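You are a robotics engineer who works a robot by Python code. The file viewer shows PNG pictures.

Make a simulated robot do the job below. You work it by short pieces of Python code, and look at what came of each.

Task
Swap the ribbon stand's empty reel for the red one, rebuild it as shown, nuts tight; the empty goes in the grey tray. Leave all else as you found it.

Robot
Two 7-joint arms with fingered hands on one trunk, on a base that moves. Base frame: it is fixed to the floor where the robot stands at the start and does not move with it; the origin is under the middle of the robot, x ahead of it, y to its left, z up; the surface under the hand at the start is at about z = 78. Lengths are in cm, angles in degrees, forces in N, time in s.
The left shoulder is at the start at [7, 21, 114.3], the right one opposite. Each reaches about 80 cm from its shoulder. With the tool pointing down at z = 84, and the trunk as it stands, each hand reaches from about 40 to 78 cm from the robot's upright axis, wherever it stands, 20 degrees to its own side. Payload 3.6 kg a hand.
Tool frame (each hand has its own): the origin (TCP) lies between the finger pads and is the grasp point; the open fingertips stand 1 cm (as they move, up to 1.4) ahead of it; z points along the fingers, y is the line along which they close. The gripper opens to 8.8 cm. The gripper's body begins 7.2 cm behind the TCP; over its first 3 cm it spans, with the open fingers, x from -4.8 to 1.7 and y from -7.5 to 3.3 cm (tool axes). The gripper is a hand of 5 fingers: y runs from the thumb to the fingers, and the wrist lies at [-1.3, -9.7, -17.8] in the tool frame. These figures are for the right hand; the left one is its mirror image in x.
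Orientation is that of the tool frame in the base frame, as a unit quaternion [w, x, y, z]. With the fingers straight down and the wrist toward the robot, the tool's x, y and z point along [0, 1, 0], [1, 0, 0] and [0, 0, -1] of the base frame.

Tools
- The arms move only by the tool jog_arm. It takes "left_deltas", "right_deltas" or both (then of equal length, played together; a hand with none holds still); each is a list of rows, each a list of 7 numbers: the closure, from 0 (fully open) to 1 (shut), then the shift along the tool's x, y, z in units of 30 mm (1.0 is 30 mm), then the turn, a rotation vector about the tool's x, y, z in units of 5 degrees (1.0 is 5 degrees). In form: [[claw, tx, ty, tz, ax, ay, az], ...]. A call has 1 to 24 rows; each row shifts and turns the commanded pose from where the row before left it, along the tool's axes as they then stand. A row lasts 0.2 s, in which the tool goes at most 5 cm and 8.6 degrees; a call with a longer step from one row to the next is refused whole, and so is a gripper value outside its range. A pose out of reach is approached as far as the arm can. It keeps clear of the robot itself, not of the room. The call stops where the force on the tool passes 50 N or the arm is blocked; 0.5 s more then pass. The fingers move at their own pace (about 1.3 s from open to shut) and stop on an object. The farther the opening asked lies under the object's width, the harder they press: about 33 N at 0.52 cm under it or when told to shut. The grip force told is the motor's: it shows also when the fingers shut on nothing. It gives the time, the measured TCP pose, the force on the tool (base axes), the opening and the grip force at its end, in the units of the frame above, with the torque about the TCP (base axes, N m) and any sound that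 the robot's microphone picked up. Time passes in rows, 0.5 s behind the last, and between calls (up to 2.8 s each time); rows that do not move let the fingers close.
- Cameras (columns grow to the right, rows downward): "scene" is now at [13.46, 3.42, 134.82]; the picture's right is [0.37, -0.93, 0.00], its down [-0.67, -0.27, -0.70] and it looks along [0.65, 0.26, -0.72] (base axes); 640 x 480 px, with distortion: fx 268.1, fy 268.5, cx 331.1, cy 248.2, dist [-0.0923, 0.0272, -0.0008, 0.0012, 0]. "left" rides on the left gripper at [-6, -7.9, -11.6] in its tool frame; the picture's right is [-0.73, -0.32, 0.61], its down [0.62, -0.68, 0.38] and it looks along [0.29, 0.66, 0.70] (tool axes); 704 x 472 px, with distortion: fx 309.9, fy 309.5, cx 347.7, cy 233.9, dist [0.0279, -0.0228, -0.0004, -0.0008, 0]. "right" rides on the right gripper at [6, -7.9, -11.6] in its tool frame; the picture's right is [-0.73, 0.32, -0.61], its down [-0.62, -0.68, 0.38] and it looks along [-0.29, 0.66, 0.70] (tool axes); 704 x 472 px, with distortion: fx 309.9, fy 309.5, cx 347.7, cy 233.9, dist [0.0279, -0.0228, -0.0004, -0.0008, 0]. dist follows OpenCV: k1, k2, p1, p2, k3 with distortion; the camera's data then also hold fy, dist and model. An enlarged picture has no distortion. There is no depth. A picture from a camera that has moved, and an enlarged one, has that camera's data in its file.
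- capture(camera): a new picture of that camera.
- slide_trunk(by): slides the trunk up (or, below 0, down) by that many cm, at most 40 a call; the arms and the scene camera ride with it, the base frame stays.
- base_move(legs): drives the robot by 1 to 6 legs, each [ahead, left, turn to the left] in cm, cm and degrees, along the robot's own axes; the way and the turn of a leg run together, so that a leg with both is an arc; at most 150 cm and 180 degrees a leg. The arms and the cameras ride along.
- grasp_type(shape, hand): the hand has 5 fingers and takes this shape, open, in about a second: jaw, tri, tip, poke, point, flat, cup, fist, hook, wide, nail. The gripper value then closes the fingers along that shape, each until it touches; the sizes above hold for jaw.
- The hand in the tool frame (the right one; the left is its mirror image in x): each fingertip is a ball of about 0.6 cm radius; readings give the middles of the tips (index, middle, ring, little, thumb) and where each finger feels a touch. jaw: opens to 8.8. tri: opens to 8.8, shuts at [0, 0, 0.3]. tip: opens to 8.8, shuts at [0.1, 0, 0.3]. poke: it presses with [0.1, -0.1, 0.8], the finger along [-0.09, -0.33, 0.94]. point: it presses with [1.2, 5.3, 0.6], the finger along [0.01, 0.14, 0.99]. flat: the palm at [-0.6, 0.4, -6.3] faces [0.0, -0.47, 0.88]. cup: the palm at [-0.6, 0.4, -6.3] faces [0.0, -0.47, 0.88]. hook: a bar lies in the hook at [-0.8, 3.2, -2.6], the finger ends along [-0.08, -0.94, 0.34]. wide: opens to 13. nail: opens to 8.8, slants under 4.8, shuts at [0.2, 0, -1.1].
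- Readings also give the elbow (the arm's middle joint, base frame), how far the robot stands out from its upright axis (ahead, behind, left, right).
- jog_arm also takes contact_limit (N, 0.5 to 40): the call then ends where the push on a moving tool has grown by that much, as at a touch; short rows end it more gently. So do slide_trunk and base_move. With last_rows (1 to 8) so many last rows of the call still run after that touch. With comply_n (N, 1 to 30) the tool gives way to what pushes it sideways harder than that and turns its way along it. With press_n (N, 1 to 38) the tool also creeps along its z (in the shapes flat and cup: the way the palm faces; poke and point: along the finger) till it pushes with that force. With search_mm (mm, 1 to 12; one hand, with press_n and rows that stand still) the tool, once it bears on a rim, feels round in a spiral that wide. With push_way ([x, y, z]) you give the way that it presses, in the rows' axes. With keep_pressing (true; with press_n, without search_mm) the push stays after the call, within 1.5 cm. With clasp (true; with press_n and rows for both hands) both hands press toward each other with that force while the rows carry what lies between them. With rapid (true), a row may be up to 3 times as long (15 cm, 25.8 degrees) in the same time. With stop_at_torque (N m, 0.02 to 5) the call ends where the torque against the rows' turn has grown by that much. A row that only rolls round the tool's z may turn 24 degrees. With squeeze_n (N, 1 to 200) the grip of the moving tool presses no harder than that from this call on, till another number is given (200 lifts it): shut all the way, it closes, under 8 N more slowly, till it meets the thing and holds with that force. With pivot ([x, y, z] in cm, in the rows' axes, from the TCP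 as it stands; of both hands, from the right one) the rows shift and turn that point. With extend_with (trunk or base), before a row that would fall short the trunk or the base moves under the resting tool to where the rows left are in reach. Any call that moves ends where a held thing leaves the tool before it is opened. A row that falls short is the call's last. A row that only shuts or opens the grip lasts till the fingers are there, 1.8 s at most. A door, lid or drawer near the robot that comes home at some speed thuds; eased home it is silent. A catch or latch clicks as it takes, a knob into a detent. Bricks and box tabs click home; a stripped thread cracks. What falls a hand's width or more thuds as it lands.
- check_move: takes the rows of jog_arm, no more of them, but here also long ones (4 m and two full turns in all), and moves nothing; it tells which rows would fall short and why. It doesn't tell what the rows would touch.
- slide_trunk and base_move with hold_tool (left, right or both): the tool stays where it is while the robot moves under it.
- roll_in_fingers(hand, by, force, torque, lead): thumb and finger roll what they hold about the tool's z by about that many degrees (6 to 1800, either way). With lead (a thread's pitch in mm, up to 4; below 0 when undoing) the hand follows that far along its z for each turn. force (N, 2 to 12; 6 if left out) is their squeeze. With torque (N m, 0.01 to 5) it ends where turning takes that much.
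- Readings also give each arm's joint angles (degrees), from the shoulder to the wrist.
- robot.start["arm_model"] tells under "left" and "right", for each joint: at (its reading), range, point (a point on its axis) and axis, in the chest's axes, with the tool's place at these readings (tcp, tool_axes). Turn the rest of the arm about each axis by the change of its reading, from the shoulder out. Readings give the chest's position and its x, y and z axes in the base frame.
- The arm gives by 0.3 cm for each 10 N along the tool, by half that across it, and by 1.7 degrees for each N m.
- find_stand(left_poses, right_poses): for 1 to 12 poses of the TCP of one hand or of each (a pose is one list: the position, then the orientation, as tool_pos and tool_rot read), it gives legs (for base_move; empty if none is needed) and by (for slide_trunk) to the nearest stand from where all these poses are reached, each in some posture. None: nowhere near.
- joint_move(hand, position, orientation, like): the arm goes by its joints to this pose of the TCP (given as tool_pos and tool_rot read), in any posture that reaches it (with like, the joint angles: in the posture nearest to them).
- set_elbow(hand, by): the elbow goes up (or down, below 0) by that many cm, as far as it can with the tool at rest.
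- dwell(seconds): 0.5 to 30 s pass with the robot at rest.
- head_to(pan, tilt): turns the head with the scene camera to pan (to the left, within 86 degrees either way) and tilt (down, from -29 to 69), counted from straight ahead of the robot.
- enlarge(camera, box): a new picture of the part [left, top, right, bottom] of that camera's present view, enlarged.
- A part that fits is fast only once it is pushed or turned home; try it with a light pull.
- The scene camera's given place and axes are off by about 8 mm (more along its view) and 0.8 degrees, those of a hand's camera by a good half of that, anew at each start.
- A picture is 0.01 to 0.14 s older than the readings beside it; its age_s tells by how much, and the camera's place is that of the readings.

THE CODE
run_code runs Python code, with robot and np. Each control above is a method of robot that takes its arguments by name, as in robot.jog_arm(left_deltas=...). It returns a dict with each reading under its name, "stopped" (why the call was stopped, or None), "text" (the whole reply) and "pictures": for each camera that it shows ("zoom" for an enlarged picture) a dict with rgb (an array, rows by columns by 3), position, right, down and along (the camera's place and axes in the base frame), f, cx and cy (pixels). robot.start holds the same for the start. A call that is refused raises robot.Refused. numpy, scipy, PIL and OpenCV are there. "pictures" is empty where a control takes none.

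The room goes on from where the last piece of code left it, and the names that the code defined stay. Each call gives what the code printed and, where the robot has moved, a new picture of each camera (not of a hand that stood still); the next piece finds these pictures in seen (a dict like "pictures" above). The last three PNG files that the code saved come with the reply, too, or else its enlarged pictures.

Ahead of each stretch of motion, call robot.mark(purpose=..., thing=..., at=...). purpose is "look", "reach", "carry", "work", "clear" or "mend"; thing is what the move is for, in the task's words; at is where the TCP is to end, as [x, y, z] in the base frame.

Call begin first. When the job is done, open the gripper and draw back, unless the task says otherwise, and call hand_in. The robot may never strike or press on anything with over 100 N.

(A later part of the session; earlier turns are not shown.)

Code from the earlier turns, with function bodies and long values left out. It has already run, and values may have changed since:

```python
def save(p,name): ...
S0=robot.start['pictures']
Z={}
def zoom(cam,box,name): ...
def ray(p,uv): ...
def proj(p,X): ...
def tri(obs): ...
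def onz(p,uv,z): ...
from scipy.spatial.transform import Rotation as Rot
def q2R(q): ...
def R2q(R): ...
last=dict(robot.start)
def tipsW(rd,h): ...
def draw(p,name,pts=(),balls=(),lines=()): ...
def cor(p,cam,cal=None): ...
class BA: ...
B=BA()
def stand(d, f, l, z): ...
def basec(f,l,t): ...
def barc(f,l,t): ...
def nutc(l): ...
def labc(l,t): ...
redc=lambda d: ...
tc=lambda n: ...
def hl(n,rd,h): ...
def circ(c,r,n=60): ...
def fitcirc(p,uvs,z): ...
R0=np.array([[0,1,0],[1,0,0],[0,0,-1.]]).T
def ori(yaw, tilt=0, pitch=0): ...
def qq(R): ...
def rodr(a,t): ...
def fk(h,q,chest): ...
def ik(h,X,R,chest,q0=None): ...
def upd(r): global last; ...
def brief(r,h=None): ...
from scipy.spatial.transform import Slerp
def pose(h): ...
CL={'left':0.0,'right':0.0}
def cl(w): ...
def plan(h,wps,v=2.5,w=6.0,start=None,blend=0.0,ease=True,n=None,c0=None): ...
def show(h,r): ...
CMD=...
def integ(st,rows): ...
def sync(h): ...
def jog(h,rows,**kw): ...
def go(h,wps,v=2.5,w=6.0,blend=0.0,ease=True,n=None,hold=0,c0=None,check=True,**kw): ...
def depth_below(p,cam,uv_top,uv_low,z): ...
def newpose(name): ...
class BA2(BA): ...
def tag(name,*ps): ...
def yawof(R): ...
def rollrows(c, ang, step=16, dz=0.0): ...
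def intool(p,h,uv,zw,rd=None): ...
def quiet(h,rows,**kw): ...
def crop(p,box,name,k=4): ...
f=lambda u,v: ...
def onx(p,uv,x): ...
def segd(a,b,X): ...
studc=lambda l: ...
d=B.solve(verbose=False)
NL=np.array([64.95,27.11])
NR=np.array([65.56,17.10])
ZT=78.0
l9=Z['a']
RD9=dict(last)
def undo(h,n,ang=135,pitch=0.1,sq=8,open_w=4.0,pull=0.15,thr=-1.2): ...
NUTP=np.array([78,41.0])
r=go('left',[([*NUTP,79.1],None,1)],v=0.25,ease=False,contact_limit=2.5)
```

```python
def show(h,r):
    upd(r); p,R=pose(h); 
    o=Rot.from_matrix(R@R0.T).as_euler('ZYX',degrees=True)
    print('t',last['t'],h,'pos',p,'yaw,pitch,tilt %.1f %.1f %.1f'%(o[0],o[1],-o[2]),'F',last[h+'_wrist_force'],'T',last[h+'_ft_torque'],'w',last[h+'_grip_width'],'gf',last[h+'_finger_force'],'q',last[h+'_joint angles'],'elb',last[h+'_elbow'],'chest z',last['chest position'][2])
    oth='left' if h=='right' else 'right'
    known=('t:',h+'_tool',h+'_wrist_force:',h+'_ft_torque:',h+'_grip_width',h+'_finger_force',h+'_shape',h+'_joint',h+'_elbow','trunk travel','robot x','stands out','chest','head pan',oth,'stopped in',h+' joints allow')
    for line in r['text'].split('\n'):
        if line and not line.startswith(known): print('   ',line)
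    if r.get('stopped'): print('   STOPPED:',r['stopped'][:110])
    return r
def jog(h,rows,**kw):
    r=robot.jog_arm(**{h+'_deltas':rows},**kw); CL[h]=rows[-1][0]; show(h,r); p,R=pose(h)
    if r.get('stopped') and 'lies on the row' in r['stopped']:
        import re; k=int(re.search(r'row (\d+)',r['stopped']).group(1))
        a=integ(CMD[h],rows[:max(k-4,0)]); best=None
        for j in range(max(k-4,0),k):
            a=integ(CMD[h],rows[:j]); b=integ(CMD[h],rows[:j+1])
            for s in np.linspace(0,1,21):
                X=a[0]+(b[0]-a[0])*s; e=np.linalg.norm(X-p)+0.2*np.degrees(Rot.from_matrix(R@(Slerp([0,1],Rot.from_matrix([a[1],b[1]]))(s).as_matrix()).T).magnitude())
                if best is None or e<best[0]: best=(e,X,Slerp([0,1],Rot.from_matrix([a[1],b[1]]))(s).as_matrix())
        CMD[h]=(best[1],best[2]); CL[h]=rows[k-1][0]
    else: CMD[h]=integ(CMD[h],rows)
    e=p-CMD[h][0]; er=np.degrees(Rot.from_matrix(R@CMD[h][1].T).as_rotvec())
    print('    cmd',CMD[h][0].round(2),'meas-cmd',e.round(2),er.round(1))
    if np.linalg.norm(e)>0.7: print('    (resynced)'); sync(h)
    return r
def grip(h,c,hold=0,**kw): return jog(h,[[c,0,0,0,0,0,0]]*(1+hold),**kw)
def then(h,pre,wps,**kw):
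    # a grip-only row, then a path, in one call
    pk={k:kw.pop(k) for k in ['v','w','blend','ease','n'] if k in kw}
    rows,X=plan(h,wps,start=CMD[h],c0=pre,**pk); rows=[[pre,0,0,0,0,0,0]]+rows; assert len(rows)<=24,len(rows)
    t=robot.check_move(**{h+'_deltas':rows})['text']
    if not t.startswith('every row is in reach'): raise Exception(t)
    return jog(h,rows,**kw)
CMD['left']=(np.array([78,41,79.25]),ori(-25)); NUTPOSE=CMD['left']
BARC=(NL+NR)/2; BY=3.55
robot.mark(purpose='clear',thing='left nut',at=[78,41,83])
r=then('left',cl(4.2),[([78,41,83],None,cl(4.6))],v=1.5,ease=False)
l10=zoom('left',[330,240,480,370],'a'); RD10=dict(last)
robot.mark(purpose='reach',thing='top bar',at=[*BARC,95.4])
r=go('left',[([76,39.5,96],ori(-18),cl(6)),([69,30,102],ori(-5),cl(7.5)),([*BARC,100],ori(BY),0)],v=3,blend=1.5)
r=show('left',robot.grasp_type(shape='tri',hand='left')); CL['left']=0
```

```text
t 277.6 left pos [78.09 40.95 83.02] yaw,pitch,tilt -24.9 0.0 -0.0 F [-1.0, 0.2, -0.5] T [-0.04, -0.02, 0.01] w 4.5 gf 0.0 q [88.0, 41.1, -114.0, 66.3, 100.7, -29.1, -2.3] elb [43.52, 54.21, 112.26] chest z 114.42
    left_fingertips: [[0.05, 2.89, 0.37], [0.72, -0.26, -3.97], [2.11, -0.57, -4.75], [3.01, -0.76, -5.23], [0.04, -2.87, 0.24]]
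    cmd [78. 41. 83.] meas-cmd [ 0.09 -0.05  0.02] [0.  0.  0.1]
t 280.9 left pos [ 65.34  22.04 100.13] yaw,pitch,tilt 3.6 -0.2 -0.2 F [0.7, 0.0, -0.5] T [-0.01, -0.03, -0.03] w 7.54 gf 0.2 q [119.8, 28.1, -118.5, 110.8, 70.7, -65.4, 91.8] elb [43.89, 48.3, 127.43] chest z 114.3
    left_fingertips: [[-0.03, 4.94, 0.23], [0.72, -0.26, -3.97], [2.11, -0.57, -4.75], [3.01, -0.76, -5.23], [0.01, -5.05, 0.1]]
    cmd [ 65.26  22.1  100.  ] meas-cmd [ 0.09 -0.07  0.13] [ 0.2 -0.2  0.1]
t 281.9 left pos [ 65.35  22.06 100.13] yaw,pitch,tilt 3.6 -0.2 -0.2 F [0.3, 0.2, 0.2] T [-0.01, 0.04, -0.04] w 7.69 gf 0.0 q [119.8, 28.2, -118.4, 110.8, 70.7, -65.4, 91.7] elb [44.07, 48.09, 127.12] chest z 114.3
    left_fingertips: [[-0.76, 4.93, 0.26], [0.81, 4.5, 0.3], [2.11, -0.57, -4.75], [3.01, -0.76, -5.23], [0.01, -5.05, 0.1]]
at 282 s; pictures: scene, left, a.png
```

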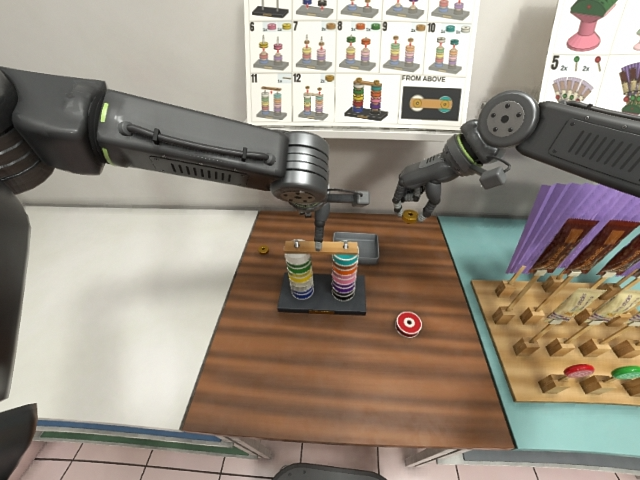

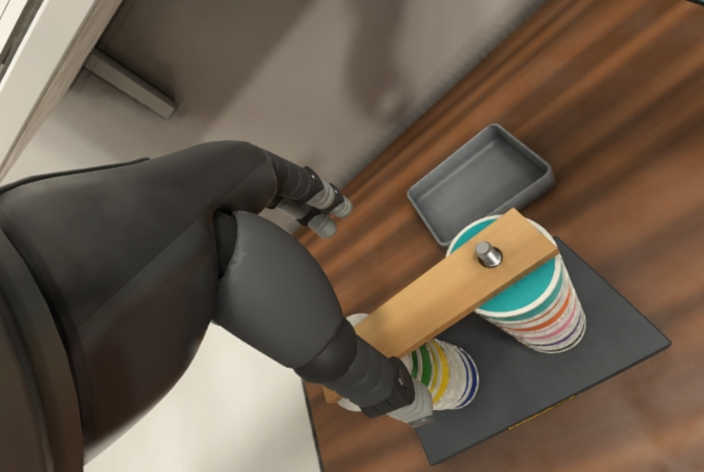

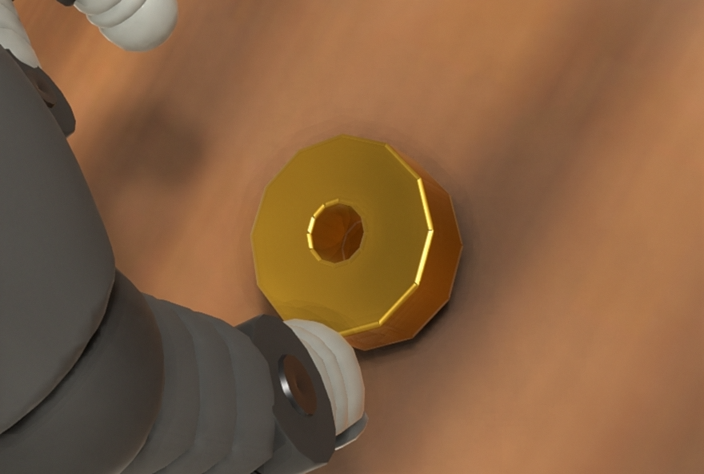

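```python
r=go('left',[([*BARC,95.38],ori(BY),cl(4.4))],v=1.3)
r=grip('left',1,hold=1,squeeze_n=8)
BARPOSE=CMD['left']
bar0=zoom('left',[290,120,600,380],'a')
zoom('scene',[275,222,375,272],'b')
```

```text
t 285.9 left pos [65.17 21.97 95.42] yaw,pitch,tilt 3.6 -0.2 -0.2 F [1.1, 1.0, -0.1] T [0.02, 0.02, -0.03] w 4.62 gf 2.1 q [115.1, 26.9, -121.6, 111.4, 63.6, -63.3, 97.3] elb [45.57, 47.55, 125.22] chest z 114.26
    left_fingertips: [[-0.69, 2.72, 0.31], [0.66, 2.74, 0.33], [2.11, -0.57, -4.75], [3.01, -0.76, -5.23], [0.04, -3.11, 0.3]]
    cmd [65.26 22.1  95.38] meas-cmd [-0.08 -0.14  0.04] [ 0.2 -0.2  0.1]
t 287.8 left pos [65.19 21.98 95.43] yaw,pitch,tilt 3.6 -0.2 -0.2 F [0.7, -0.2, 0.4] T [0.0, -0.01, 0.01] w 2.44 gf 8.2 q [115.1, 26.9, -121.6, 111.4, 63.6, -63.3, 97.3] elb [45.57, 47.55, 125.22] chest z 114.26
    left_mean force: [0.06, -0.02, -0.04]
    left_fingertips: [[-0.63, 1.67, 0.25], [0.68, 1.67, 0.34], [2.11, -0.58, -5.22], [2.97, -0.65, -5.67], [0.04, -2.05, 0.24]]
    left_touch: [[-0.74, 1.26, 0.27], [0.65, 1.31, 0.33], -, -, [0.02, -1.69, 0.31]]
    cmd [65.26 22.1  95.38] meas-cmd [-0.06 -0.12  0.05] [ 0.2 -0.2  0.1]
at 288 s; pictures: scene, left, a.png, b.png
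```

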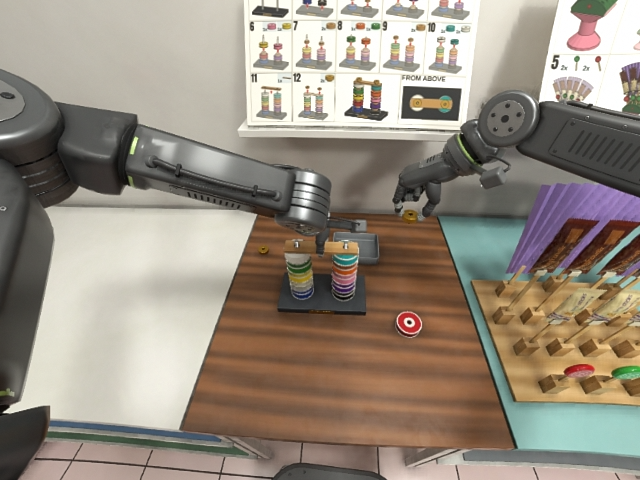

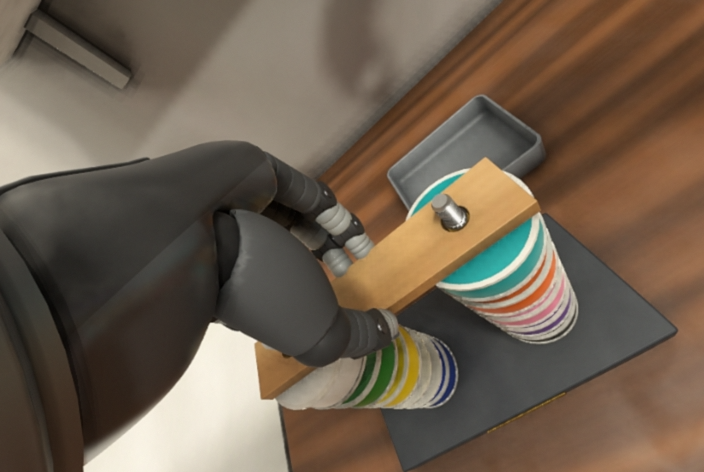

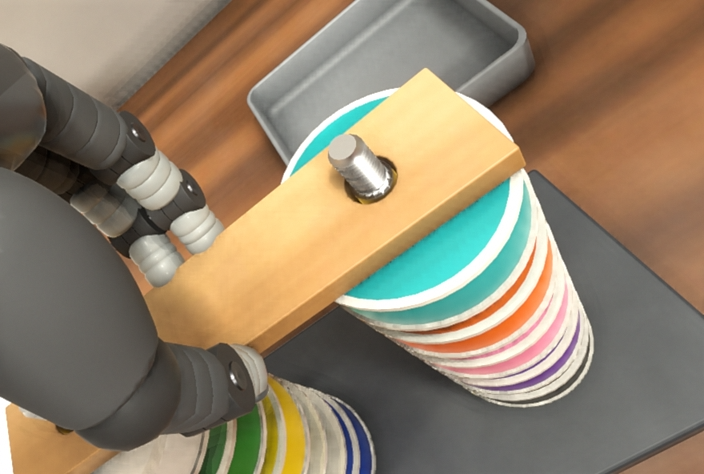

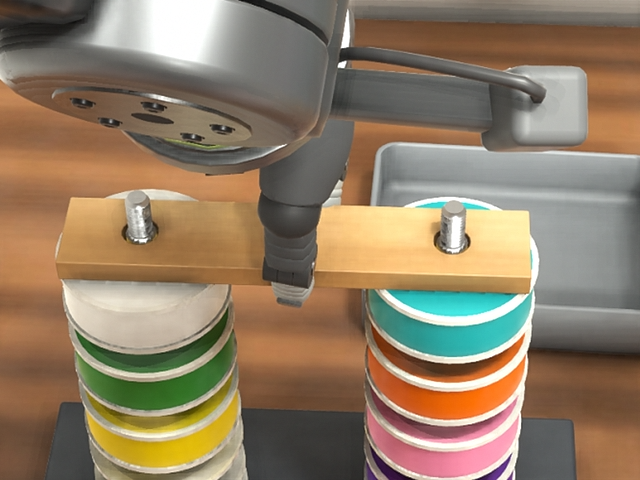

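```python
BARP=np.array([52.5,26.0])
robot.mark(purpose='carry',thing='top bar',at=[*BARP,78.9])
r=go('left',[([*BARC,98.4],None,1)],v=0.5,ease=False,contact_limit=4)
bar1=zoom('left',[290,120,600,380],'a')
if not r.get('stopped'):
    r=go('left',[([57,24.5,98.8],ori(-12),1),([52.8,26,93],ori(-18),1),([*BARP,80.0],ori(-18),1)],v=2.2,w=7,blend=1.3)
    r=go('left',[([*BARP,78.7],None,1)],v=0.25,ease=False,contact_limit=2.5)
    zoom('left',[290,120,600,380],'b')
```

```text
t 289.7 left pos [65.36 21.95 98.45] yaw,pitch,tilt 3.6 -0.2 -0.2 F [-0.2, 0.1, 1.0] T [-0.02, 0.02, -0.04] w 2.44 gf 7.7 q [118.6, 27.3, -119.9, 111.0, 68.6, -64.3, 94.0] elb [44.76, 47.86, 126.81] chest z 114.31
    left_fingertips: [[-0.63, 1.67, 0.25], [0.78, 1.67, 0.3], [2.11, -0.41, -5.49], [3.12, -0.41, -5.92], [0.04, -2.05, 0.24]]
    left_touch: [[-0.74, 1.33, 0.34], [0.81, 1.33, 0.29], -, -, [0.02, -1.7, 0.11]]
    cmd [65.26 22.1  98.4 ] meas-cmd [ 0.11 -0.16  0.05] [ 0.2 -0.2  0.1]
t 293.2 left pos [52.59 26.02 80.16] yaw,pitch,tilt -18.0 0.2 0.0 F [-0.2, 0.0, -0.1] T [0.01, 0.0, 0.01] w 2.44 gf 8.2 q [87.7, 45.0, -125.0, 131.1, 21.1, -61.1, 94.7] elb [42.17, 56.01, 111.78] chest z 114.34
    left_fingertips: [[-0.63, 1.67, 0.25], [0.78, 1.67, 0.3], [2.11, -0.41, -5.49], [3.12, -0.41, -5.92], [0.04, -2.05, 0.24]]
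    left_touch: [[-0.73, 1.22, 0.39], [0.85, 1.4, 0.36], -, -, [-0.07, -1.64, 0.29]]
    cmd [52.5 26.  80. ] meas-cmd [0.09 0.02 0.16] [0.  0.2 0. ]
t 295.2 left pos [52.54 25.98 79.08] yaw,pitch,tilt -18.0 0.2 0.0 F [0.5, -0.4, -0.7] T [-0.02, 0.01, 0.02] w 2.39 gf 8.0 q [85.7, 44.3, -124.9, 129.9, 19.3, -61.0, 95.3] elb [42.46, 55.88, 110.79] chest z 114.33
    left_fingertips: [[-0.63, 1.67, 0.25], [0.72, 1.68, 0.26], [2.11, -0.41, -5.49], [3.12, -0.41, -5.92], [0.04, -2.05, 0.24]]
    left_touch: [[-0.69, 1.28, 0.21], [0.74, 1.38, 0.3], -, -, [0.05, -1.55, 0.23]]
   STOPPED: stopped in row 6 (left hand): the force on the tool changed by as much as was asked; the commanded pose now li
    cmd [52.5  26.   79.08] meas-cmd [ 0.04 -0.02  0.  ] [0.  0.2 0. ]
at 295 s; pictures: scene, left, a.png, b.png
```

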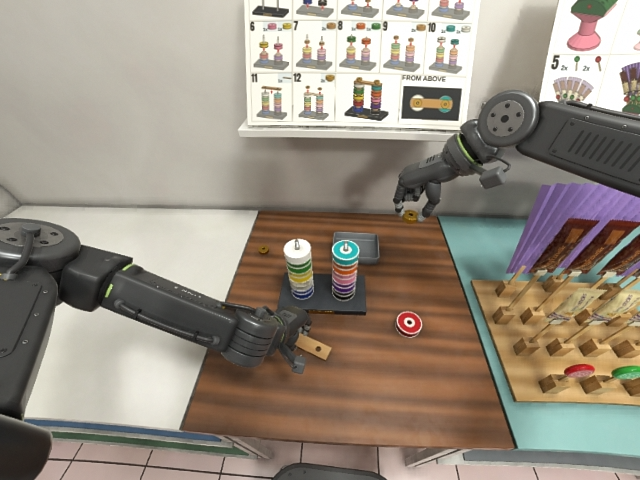

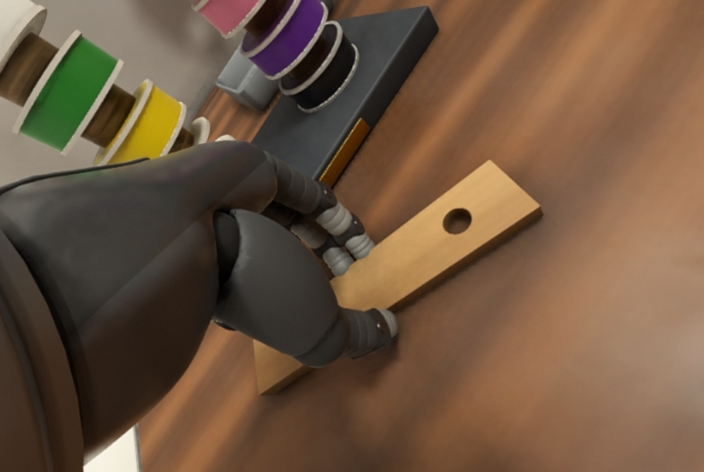

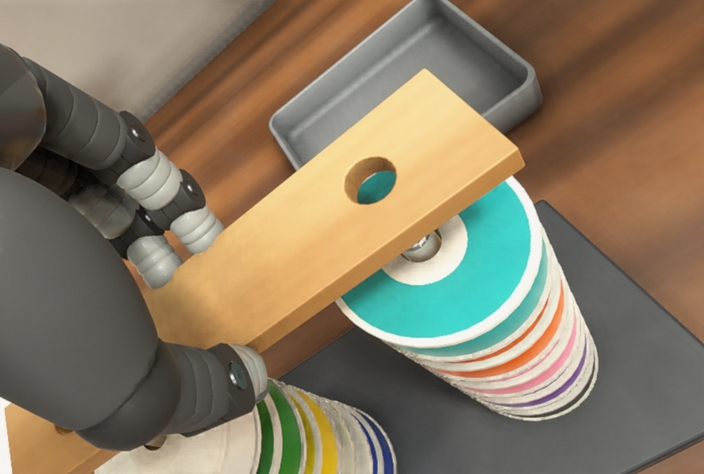

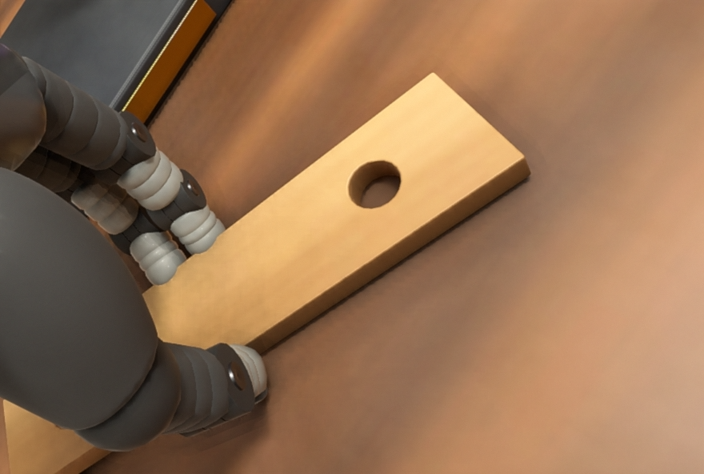

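```python
BARPARK=CMD['left']
TILT=24; RY=-15; RT=ori(RY,TILT)
def gpose(c,zc,R=None,up=0.08,yoff=0.05):
    # TCP for a grasp whose tip middles (tool z 0.28) lie 'up' above the part's middle
    R=RT if R is None else R
    return np.array([c[0],c[1],zc+up])-R@np.array([0,-yoff,0.28])
ZC={'white':93.6,'green':90.4,'yellow':87.2,'empty':84.0}
print(basec(1,1,1)(d)[2], barc(1,1,0)(d)[2])
robot.mark(purpose='clear',thing='top bar',at=[*BARP,83])
r=then('left',cl(4.4),[([*BARP,83],None,cl(5))],v=2,ease=False)
bar2=zoom('left',[290,120,600,400],'a'); RDbar2=dict(last)
G=gpose(NL,ZC['white'])
robot.mark(purpose='reach',thing='white reel',at=list(G))
r=go('left',[([53.5,28,97],ori(-18,10),cl(6.5)),([60,28,101],RT,cl(7.6)),(G+[0,0,5.5],RT,cl(7.6)),(G+[0,0,2.5],RT,cl(7.6))],v=[3,2.5,2,1.2],blend=1.2)
p=zoom('left',[250,170,490,380],'b'); q=cor(p,'left')
draw(q,'b.png',balls=[(X,0.6) for X in tipsW(last,'left')[[0,1,4]]],lines=[circ([*NL,94.6],2.8)],pts=[[*NL,96.71]])
```

```text
79.64913904932513 94.57698697120499
t 297.3 left pos [52.42 25.69 82.88] yaw,pitch,tilt -18.0 0.2 0.0 F [0.2, -0.1, 0.3] T [0.01, 0.03, -0.02] w 4.98 gf 0.1 q [90.7, 46.4, -122.6, 134.4, 25.9, -62.9, 92.3] elb [41.95, 56.65, 113.25] chest z 114.33
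    left_fingertips: [[-0.83, 3.08, 0.4], [0.68, 3.13, 0.31], [2.13, -0.61, -4.57], [2.98, -0.68, -5.16], [0.04, -3.14, 0.3]]
    cmd [52.5 26.  83. ] meas-cmd [-0.08 -0.31 -0.12] [0.  0.2 0. ]
t 300.8 left pos [64.99 27.29 96.19] yaw,pitch,tilt -15.1 0.1 24.2 F [-0.4, -0.9, 0.4] T [-0.01, 0.0, 0.0] w 7.76 gf 0.0 q [107.1, 53.7, -115.6, 111.0, 82.0, -33.5, 55.8] elb [38.43, 59.28, 119.0] chest z 114.33
    left_fingertips: [[-0.69, 4.44, 0.42], [0.68, 4.38, 0.32], [2.13, -0.61, -4.57], [2.98, -0.68, -5.16], [0.01, -4.42, 0.3]]
    cmd [65.03 27.21 96.44] meas-cmd [-0.04  0.08 -0.25] [-0.2  0.1 -0.1]
at 301 s; pictures: scene, left, a.png, b.png
```

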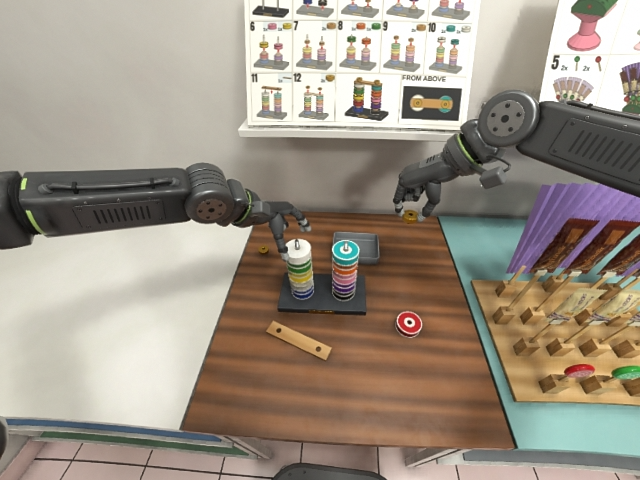

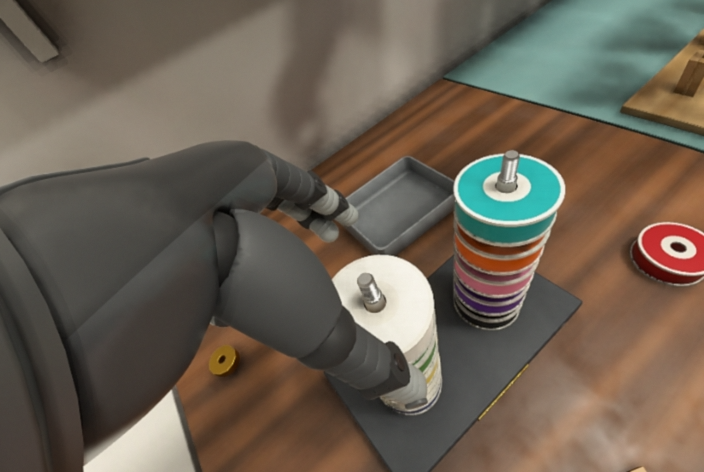

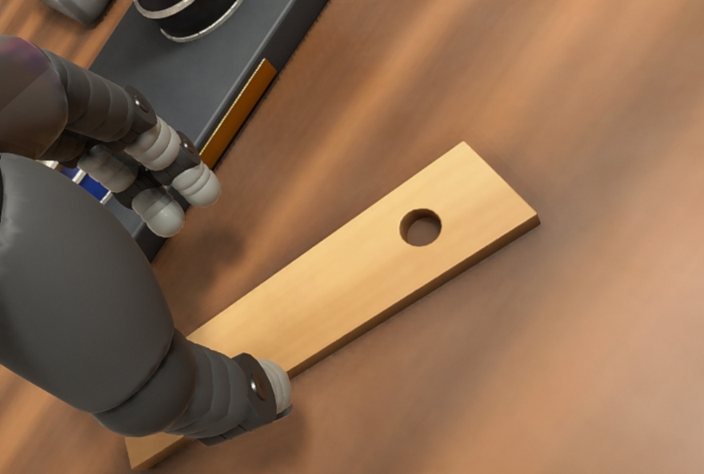

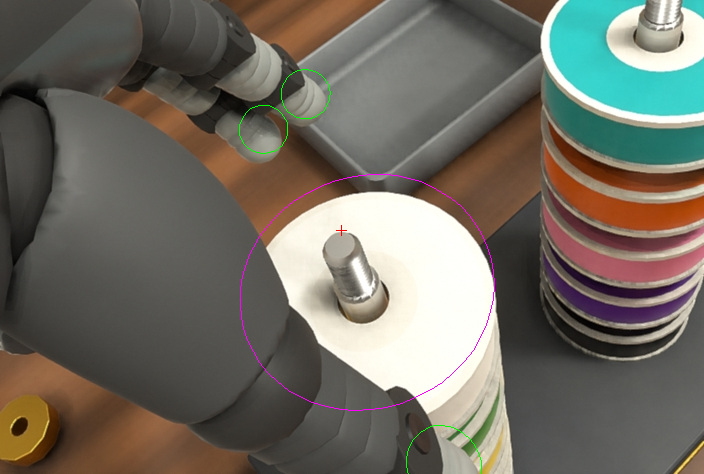

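```python
l11=Z['b']; S5=dict(seen); RD11=dict(last)
l12=zoom('left',[470,135,570,215],'a')
l13=zoom('left',[285,180,395,300],'b')
r12=zoom('right',[250,60,380,210],'c')
```

```text
at 301 s; pictures: a.png, b.png, c.png
```

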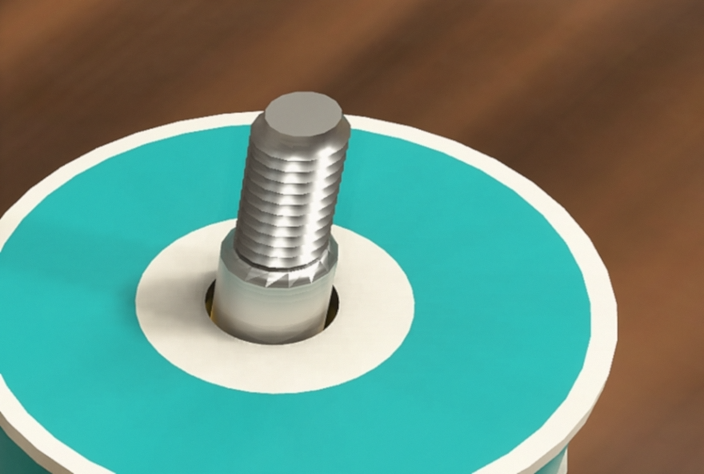

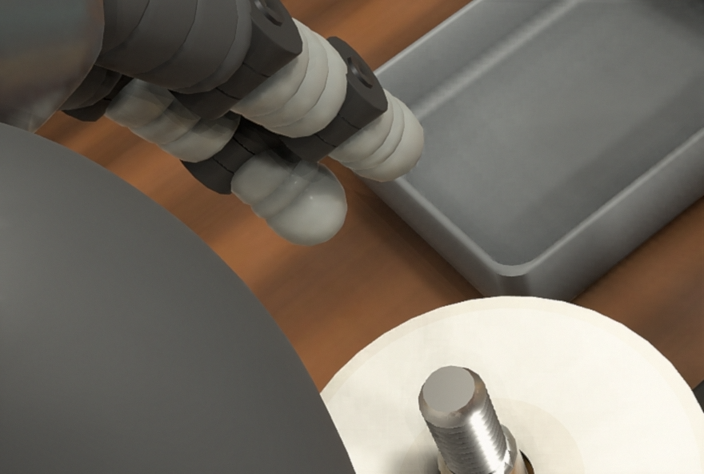

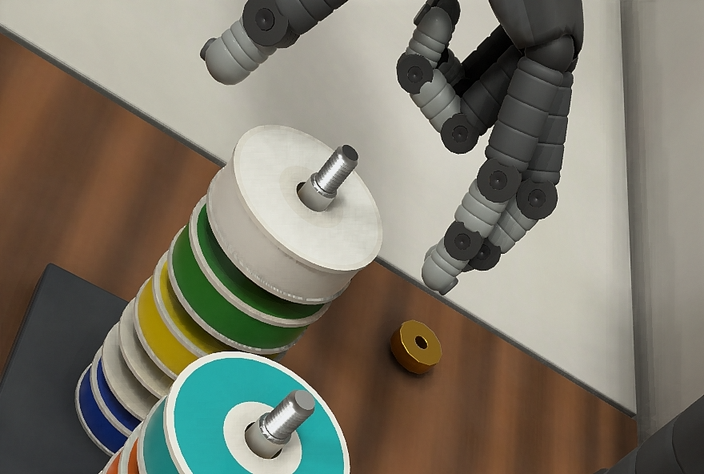

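```python
tag('pL3',l11,l12,l13,S5['left']); tag('pL4',l9); tag('pL5',bar0)
def tipfn(p,h,X):
    # a point given in the tool frame, placed through the picture's own pose
    Rc=np.stack([p['right'],p['down'],p['along']],1); U,_,Vt=np.linalg.svd(Rc); Rc=U@Vt
    W=p['position']+Rc@(CR_[h].T@(np.array(X)-CT_[h])); return lambda d:W
CR_={};CT_={}
for h in ['left','right']:
    Rt=q2R(robot.start[h+'_tool_rot']); p=S0[h]; Rc=np.stack([p['right'],p['down'],p['along']],1); U,_,Vt=np.linalg.svd(Rt.T@Rc); CR_[h]=U@Vt; CT_[h]=Rt.T@(p['position']-np.array(robot.start[h+'_tool_pos']))
print(CT_)
for p,rd in [(l9,RD9),(l10,RD10),(bar2,RDbar2),(l11,RD11),(S5['left'],RD11)]:
    Rt=q2R(rd['left_tool_rot']); Rc=np.stack([p['right'],p['down'],p['along']],1)
    print((Rt.T@(p['position']-np.array(rd['left_tool_pos']))).round(2), np.degrees(Rot.from_matrix(Rt.T@Rc@CR_['left'].T).as_rotvec()).round(2))
```

```text
{'left': array([ -6.01,  -7.67, -11.58]), 'right': array([  5.91463655,  -7.8180443 , -11.60731915])}
[ -5.85  -7.84 -11.67] [-0.02  0.1  -0.03]
[ -5.93  -7.79 -11.57] [ 0.01  0.02 -0.13]
[ -5.81  -7.91 -11.47] [-0.13 -0.16 -0.1 ]
[ -5.87  -7.91 -11.6 ] [-0.06 -0.02 -0.14]
[ -5.87  -7.91 -11.6 ] [-0.06 -0.02 -0.14]
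at 301 s; pictures: none, as the robot has not moved
```

```python
CT_={'left':np.array([-5.95,-7.87,-11.6]),'right':np.array([5.95,-7.87,-11.6])}
def camtool(p,h,T=None):
    q=dict(p); t,R=(np.zeros(3),np.eye(3)) if T is None else T
    q['position']=t+R@CT_[h]; q['right'],q['down'],q['along']=(R@CR_[h]).T
    return cor(q,h)
B.ob(l12,'left',(303,114),studc(-1),0.03,'studR'); B.ob(l13,'left',(448,389),studc(1),0.03,'studL')
B.ob(l9,'left',(379.5,224),nutc(1),0.03,'nutL'); B.ob(bar0,'left',(342,146),studc(-1),0.03,'studR')
B.ob(bar0,'left',(531,169),basec(1,-1,1),0.12,'bBRt')
B.ob(S5['left'],'left',(679,247),redc,0.12,'red'); B.ob(S5['left'],'left',(581,301),basec(-1,-1,1),0.2,'bFRt')
B.ob(l13,'left',(384,140),tipfn(l13,'left',[-0.72,4.41,0.32]),0.07,'tip'); B.ob(l13,'left',(306,203),tipfn(l13,'left',[0.72,4.41,0.32]),0.07,'tip')
B.ob(l9,'left',(326,72),tipfn(l9,'left',[-0.02,2.6,0.32]),0.07,'tip')
B.ob(bar2,'left',(196,184),tipfn(bar2,'left',[-0.72,3.1,0.32]),0.07,'tip'); B.ob(bar2,'left',(160,213),tipfn(bar2,'left',[0.72,3.1,0.32]),0.07,'tip')
d=B.solve(verbose=False)
for k in ['left','right','st','zt','nutz','stud','bar','red','base','pL3']: print(k,d[k].round(2),B.sd[k].round(2))
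print(studc(1)(d),studc(-1)(d))
def hit(q,uv,z):
    o,dd=ray(q,uv); return o+dd*(z-o[2])/dd[2]
ZS=studc(1)(d)[2]
print('with cmd pose',hit(camtool(l13,'left',CMD['left']),(448,389),ZS),hit(camtool(l12,'left',CMD['left']),(303,114),ZS))
print('with reading',hit(camtool(l13,'left',pose('left')),(448,389),ZS),hit(camtool(l12,'left',pose('left')),(303,114),ZS))
print('with picture',hit(cor(l13,'left'),(448,389),ZS),hit(cor(l12,'left'),(303,114),ZS), l13['position']-CMD['left'][1]@CT_['left'])
q=cor(r12,'right'); print(proj(q,[studc(1)(d),studc(-1)(d)]).round(0), proj(q,CMD['left'][0]+np.array([[-0.72,4.41,0.32],[0,-4.42,0.28]])@CMD['left'][1].T).round(0))
```

```text
res barFRt scene [363. 120.] [-0.02  0.14]
  res tip left [160. 213.] [0.18 0.05]
cost 44.258968515498964 398
left [-0.22 -0.26 -0.27 -0.4   0.51  0.87] [0.14 0.11 0.11 0.04 0.05 0.08]
right [ 0.01  0.1  -0.33 -0.14 -0.14  0.36] [0.15 0.14 0.13 0.05 0.06 0.08]
st [65.2  22.13  3.63] [0.05 0.03 0.11]
zt [78.02] [0.12]
nutz [18.8] [0.09]
stud [0.14] [0.04]
bar [14.94  2.96  0.72 17.28] [0.04 0.03 0.04 0.08]
red [58.47  1.71  1.91] [0.07 0.06 0.09]
base [20.87 10.79  1.66] [0.06 0.06 0.08]
pL3 [ 0.06 -0.01 -0.02  0.02 -0.13  0.01] [0.12 0.1  0.11 0.05 0.06 0.06]
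[64.88629234 27.11701862 96.68540574] [65.5188736  17.13651255 96.68540574]
with cmd pose [64.98172457 27.00184125 96.68540574] [65.57963187 16.88621801 96.68540574]
with reading [64.79596259 27.12768477 96.68540574] [65.39132485 17.18778965 96.68540574]
with picture [64.76067534 27.23456456 96.68540574] [65.38359482 17.32108462 96.68540574] [65.00752608 27.426098   96.17278967]
[[347. 155.]
 [302. 401.]] [[441. 271.]
 [230.  63.]]
at 301 s; pictures: none, as the robot has not moved
```

```python
CMD['left']=(CMD['left'][0]+[0,0,-0.15],CMD['left'][1])
NL=np.array([64.90,27.11]); NR=np.array([65.53,17.12])
G=gpose(NL,ZC['white'])
r=go('left',[(G,RT,cl(7.0))],v=1.0)
r=grip('left',1,hold=2,squeeze_n=6)
REC={}
REC['white']=dict(pose=CMD['left'],pic=zoom('left',[270,190,470,370],'a'))
zoom('right',[250,60,380,210],'c')
```

```text
t 302.1 left pos [65.03 27.06 94.01] yaw,pitch,tilt -15.1 0.1 24.2 F [-1.0, -0.3, 0.2] T [-0.01, -0.01, 0.01] w 7.26 gf 0.1 q [104.1, 53.2, -116.1, 110.7, 77.5, -31.5, 58.4] elb [39.28, 59.09, 118.08] chest z 114.33
    left_fingertips: [[-0.71, 4.0, 0.46], [0.76, 4.06, 0.31], [2.13, -0.61, -4.57], [2.98, -0.68, -5.16], [0.0, -4.17, 0.24]]
    cmd [64.98 27.21 93.94] meas-cmd [ 0.05 -0.15  0.07] [-0.2  0.1 -0.1]
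t 304.1 left pos [65.05 27.03 93.99] yaw,pitch,tilt -15.1 0.1 24.2 F [0.7, -1.1, 0.8] T [-0.01, 0.0, 0.02] w 5.26 gf 6.0 q [104.1, 53.2, -116.1, 110.7, 77.5, -31.5, 58.4] elb [39.08, 59.0, 118.18] chest z 114.33
    left_mean force: [0.37, -0.13, 0.06]
    left_fingertips: [[-0.68, 2.78, 0.21], [0.7, 2.93, 0.29], [2.07, -0.65, -5.01], [2.92, -0.69, -5.49], [-0.07, -3.38, 0.35]]
    left_touch: [[-0.63, 2.38, 0.29], [0.63, 2.51, 0.4], -, -, [0.1, -2.95, 0.29]]
    cmd [64.98 27.21 93.94] meas-cmd [ 0.07 -0.18  0.05] [-0.2  0.1 -0.1]
at 304 s; pictures: scene, left, a.png, c.png
```

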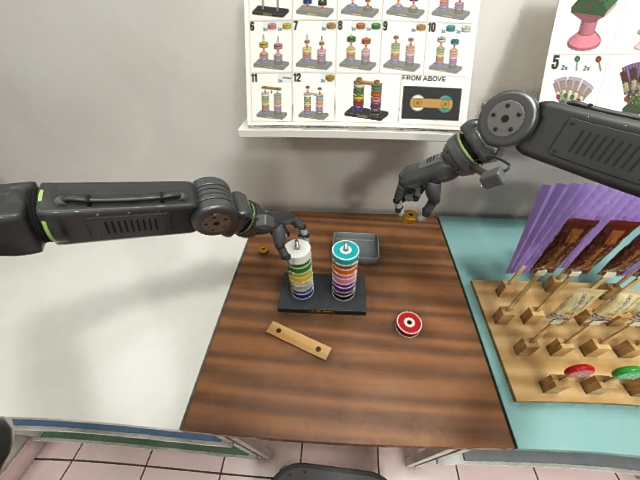

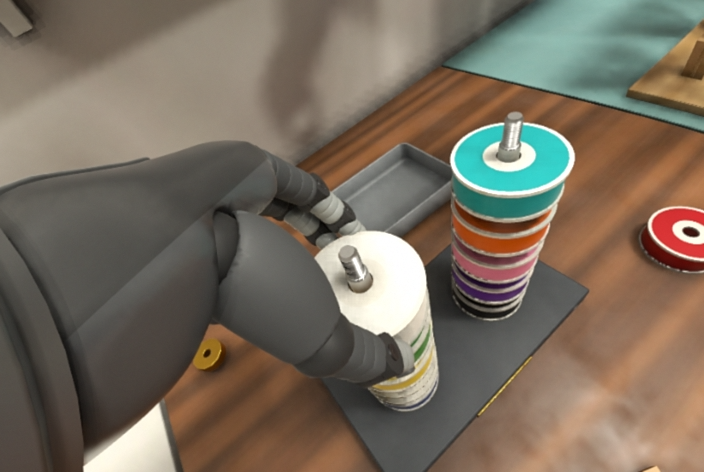

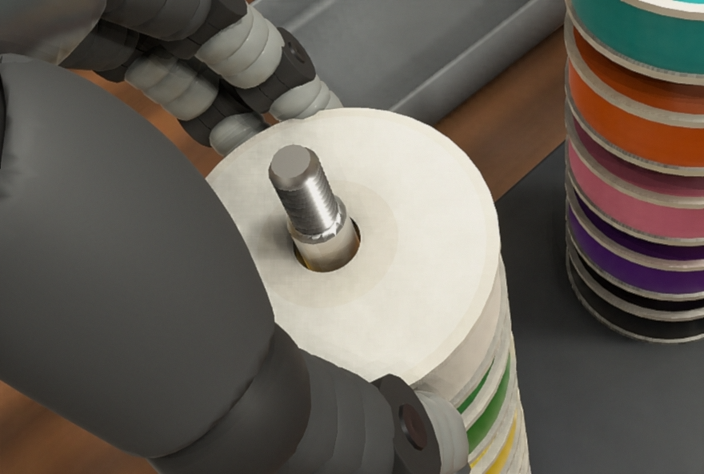

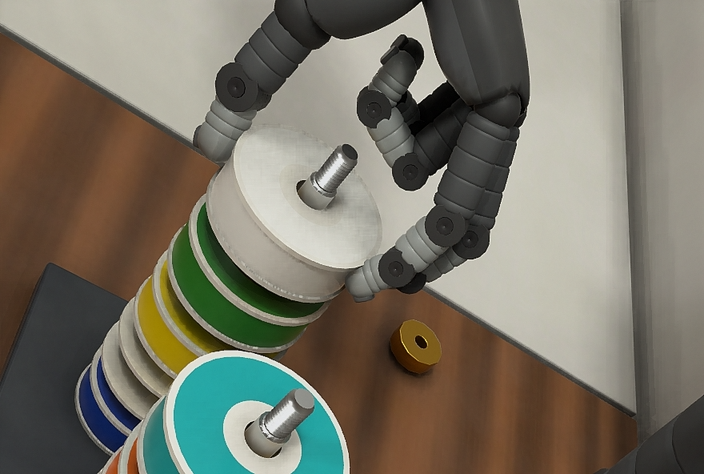

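```python
PARK={'white':np.array([69.5,41.0]),'green':np.array([60.5,41.0]),'yellow':np.array([51.5,41.0])}
robot.mark(purpose='carry',thing='white reel',at=list(gpose(PARK['white'],79.0)))
r=go('left',[(CMD['left'][0]+[0,0,5.2],None,1)],v=0.5,ease=False,contact_limit=4)
REC['white']['pic2']=zoom('left',[270,190,470,370],'a'); REC['white']['pose2']=CMD['left']
zoom('right',[250,40,380,190],'c')
```

```text
t 307.0 left pos [64.98 27.28 99.02] yaw,pitch,tilt -15.1 0.1 24.2 F [0.3, -0.3, 0.2] T [0.01, -0.02, 0.02] w 5.28 gf 6.4 q [110.7, 54.0, -114.5, 111.2, 86.7, -36.5, 53.7] elb [37.91, 59.45, 120.12] chest z 114.13
    left_fingertips: [[-0.68, 2.78, 0.21], [0.7, 2.93, 0.29], [2.09, -0.41, -5.49], [3.07, -0.47, -6.01], [-0.07, -3.38, 0.35]]
    left_touch: [[-0.55, 2.44, 0.3], [0.64, 2.48, 0.39], -, -, [0.08, -3.01, 0.18]]
    cmd [64.98 27.21 99.14] meas-cmd [ 0.    0.07 -0.12] [-0.2  0.1 -0.1]
at 307 s; pictures: scene, left, a.png, c.png
```

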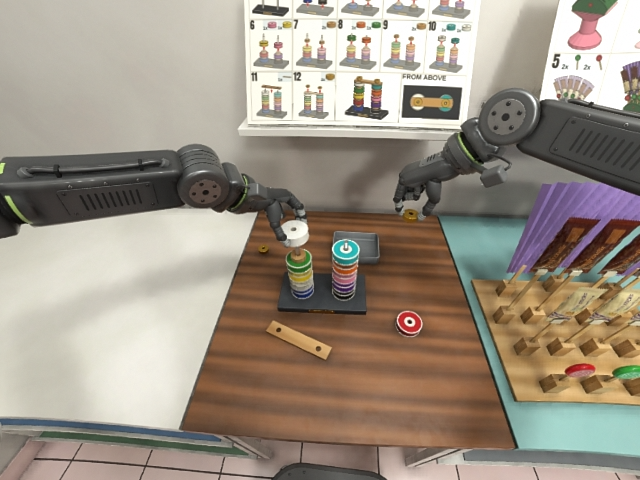

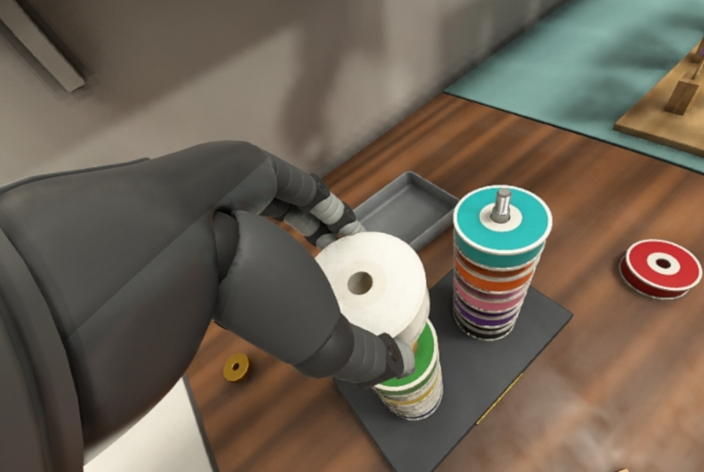

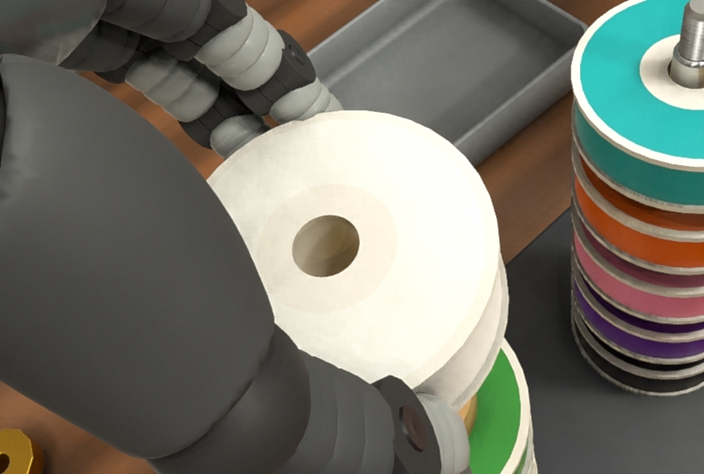

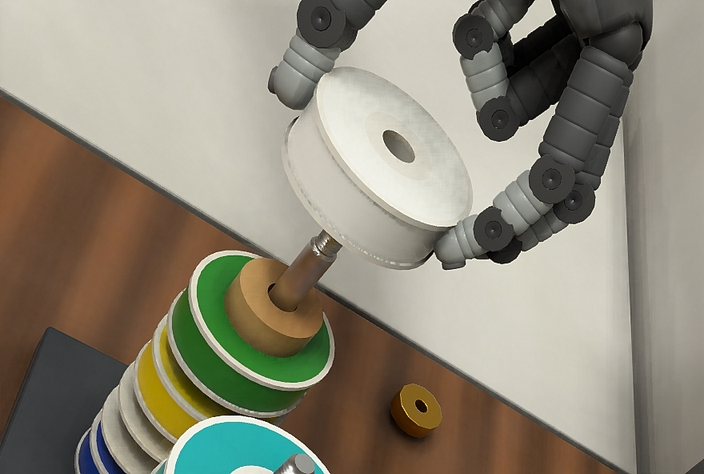

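```python
def park(name,xy,R=RT,via=None):
    Gp=gpose(xy,ZT+1.0,R); c=CMD['left'][0]
    mid=via if via is not None else [c[0]+(Gp[0]-c[0])*0.6,c[1]+(Gp[1]-c[1])*0.62,c[2]]
    r=go('left',[(mid,R,1),(Gp+[0,0,10],R,1),(Gp+[0,0,0.8],R,1)],v=1.9,blend=1.8)
    r=go('left',[(Gp+[0,0,-0.35],R,1)],v=0.23,ease=False,contact_limit=2.5)
    REC[name]['park']=CMD['left']; REC[name]['pic3']=zoom('left',[270,190,470,370],'a')
    return r
r=park('white',PARK['white'])
```

```text
t 311.1 left pos [69.77 41.28 79.96] yaw,pitch,tilt -15.2 -0.1 23.9 F [-0.1, 0.4, -0.1] T [0.01, -0.01, 0.01] w 5.18 gf 5.4 q [75.8, 56.4, -103.9, 79.4, 117.5, -24.7, -6.1] elb [37.57, 59.68, 109.18] chest z 114.61
    left_fingertips: [[-0.72, 2.78, 0.4], [0.67, 2.92, 0.39], [2.09, -0.41, -5.49], [3.07, -0.47, -6.01], [-0.07, -3.38, 0.35]]
    left_touch: [[-0.57, 2.33, 0.31], [0.59, 2.51, 0.47], -, -, [0.11, -3.01, 0.26]]
    cmd [69.58 41.1  80.14] meas-cmd [ 0.19  0.18 -0.18] [ 0.  -0.2 -0.2]
t 312.6 left pos [69.58 41.22 79.43] yaw,pitch,tilt -15.2 0.0 24.0 F [-0.7, 0.0, 0.3] T [0.01, -0.03, 0.01] w 5.12 gf 5.8 q [77.0, 56.1, -106.5, 79.4, 120.1, -23.4, -7.7] elb [37.39, 59.97, 109.14] chest z 114.33
    left_fingertips: [[-0.72, 2.78, 0.4], [0.68, 2.85, 0.31], [2.09, -0.41, -5.49], [3.07, -0.47, -6.01], [-0.07, -3.38, 0.35]]
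    left_touch: [[-0.56, 2.46, 0.28], [0.59, 2.56, 0.4], -, -, [0.07, -3.05, 0.09]]
   STOPPED: stopped in row 5 (left hand): the force on the tool changed by as much as was asked; the commanded pose now li
    cmd [69.58 41.1  79.43] meas-cmd [ 0.    0.12 -0.  ] [ 0.   0.  -0.2]
at 313 s; pictures: scene, left, a.png
```

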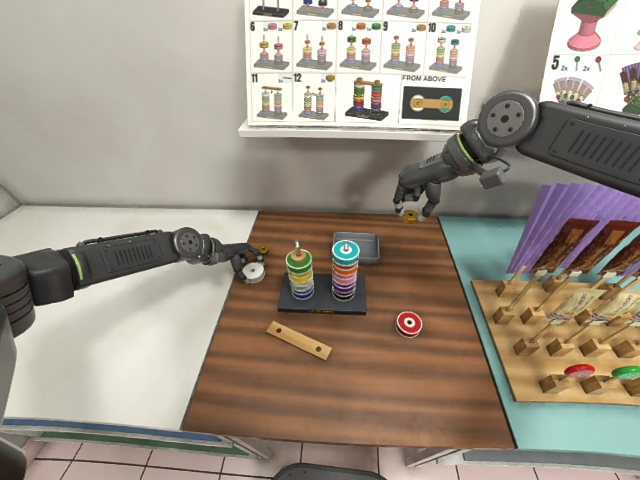

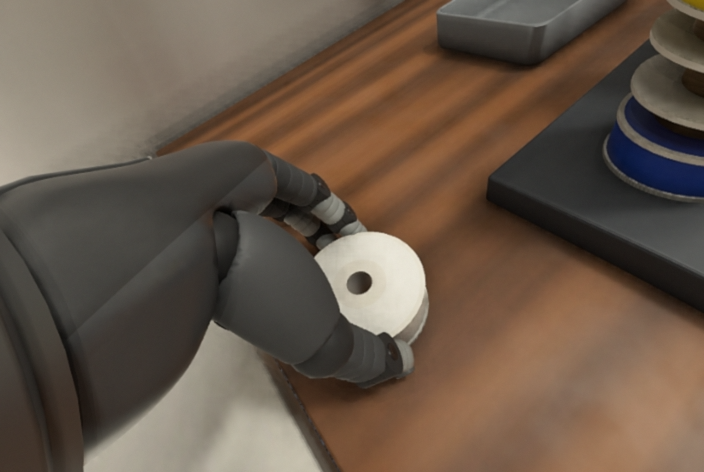

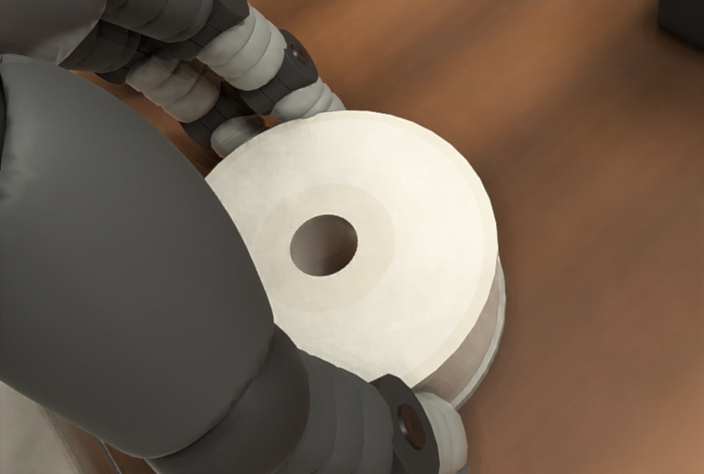

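```python
LEAN=np.array([-np.sin(np.radians(RY)),np.cos(np.radians(RY)),0])
OW=cl(7.3)
def to_post(name,zc,up0=3.5):
    G=gpose(NL,zc); c=CMD['left'][0]
    robot.mark(purpose='reach',thing=name+' reel',at=list(G))
    a=G+7*LEAN+[0,0,2.5]
    return then('left',OW,[(c+[0,0,up0],RT,OW),(a,RT,OW),(G+3*LEAN+[0,0,1.2],RT,OW),(G,RT,OW)],v=[1.6,2.3,1.5,0.9],blend=0.9)
robot.mark(purpose='clear',thing='white reel',at=list(CMD['left'][0]+[0,0,3.5]))
r=to_post('green',ZC['green'])
p=zoom('left',[240,150,470,370],'a')
zoom('right',[250,60,380,210],'c')
```

```text
t 317.4 left pos [64.85 27.15 90.73] yaw,pitch,tilt -15.2 0.0 24.0 F [-0.7, 0.4, -0.3] T [-0.01, 0.02, -0.01] w 7.53 gf 0.2 q [103.3, 51.4, -120.8, 109.6, 72.0, -26.9, 62.6] elb [40.05, 58.72, 117.47] chest z 114.09
    left_fingertips: [[-0.74, 4.18, 0.43], [0.72, 4.29, 0.34], [2.07, -0.59, -4.7], [3.0, -0.74, -5.13], [-0.07, -4.32, 0.26]]
    cmd [64.98 27.21 90.74] meas-cmd [-0.13 -0.06 -0.01] [ 0.   0.  -0.2]
at 317 s; pictures: scene, left, a.png, c.png
```

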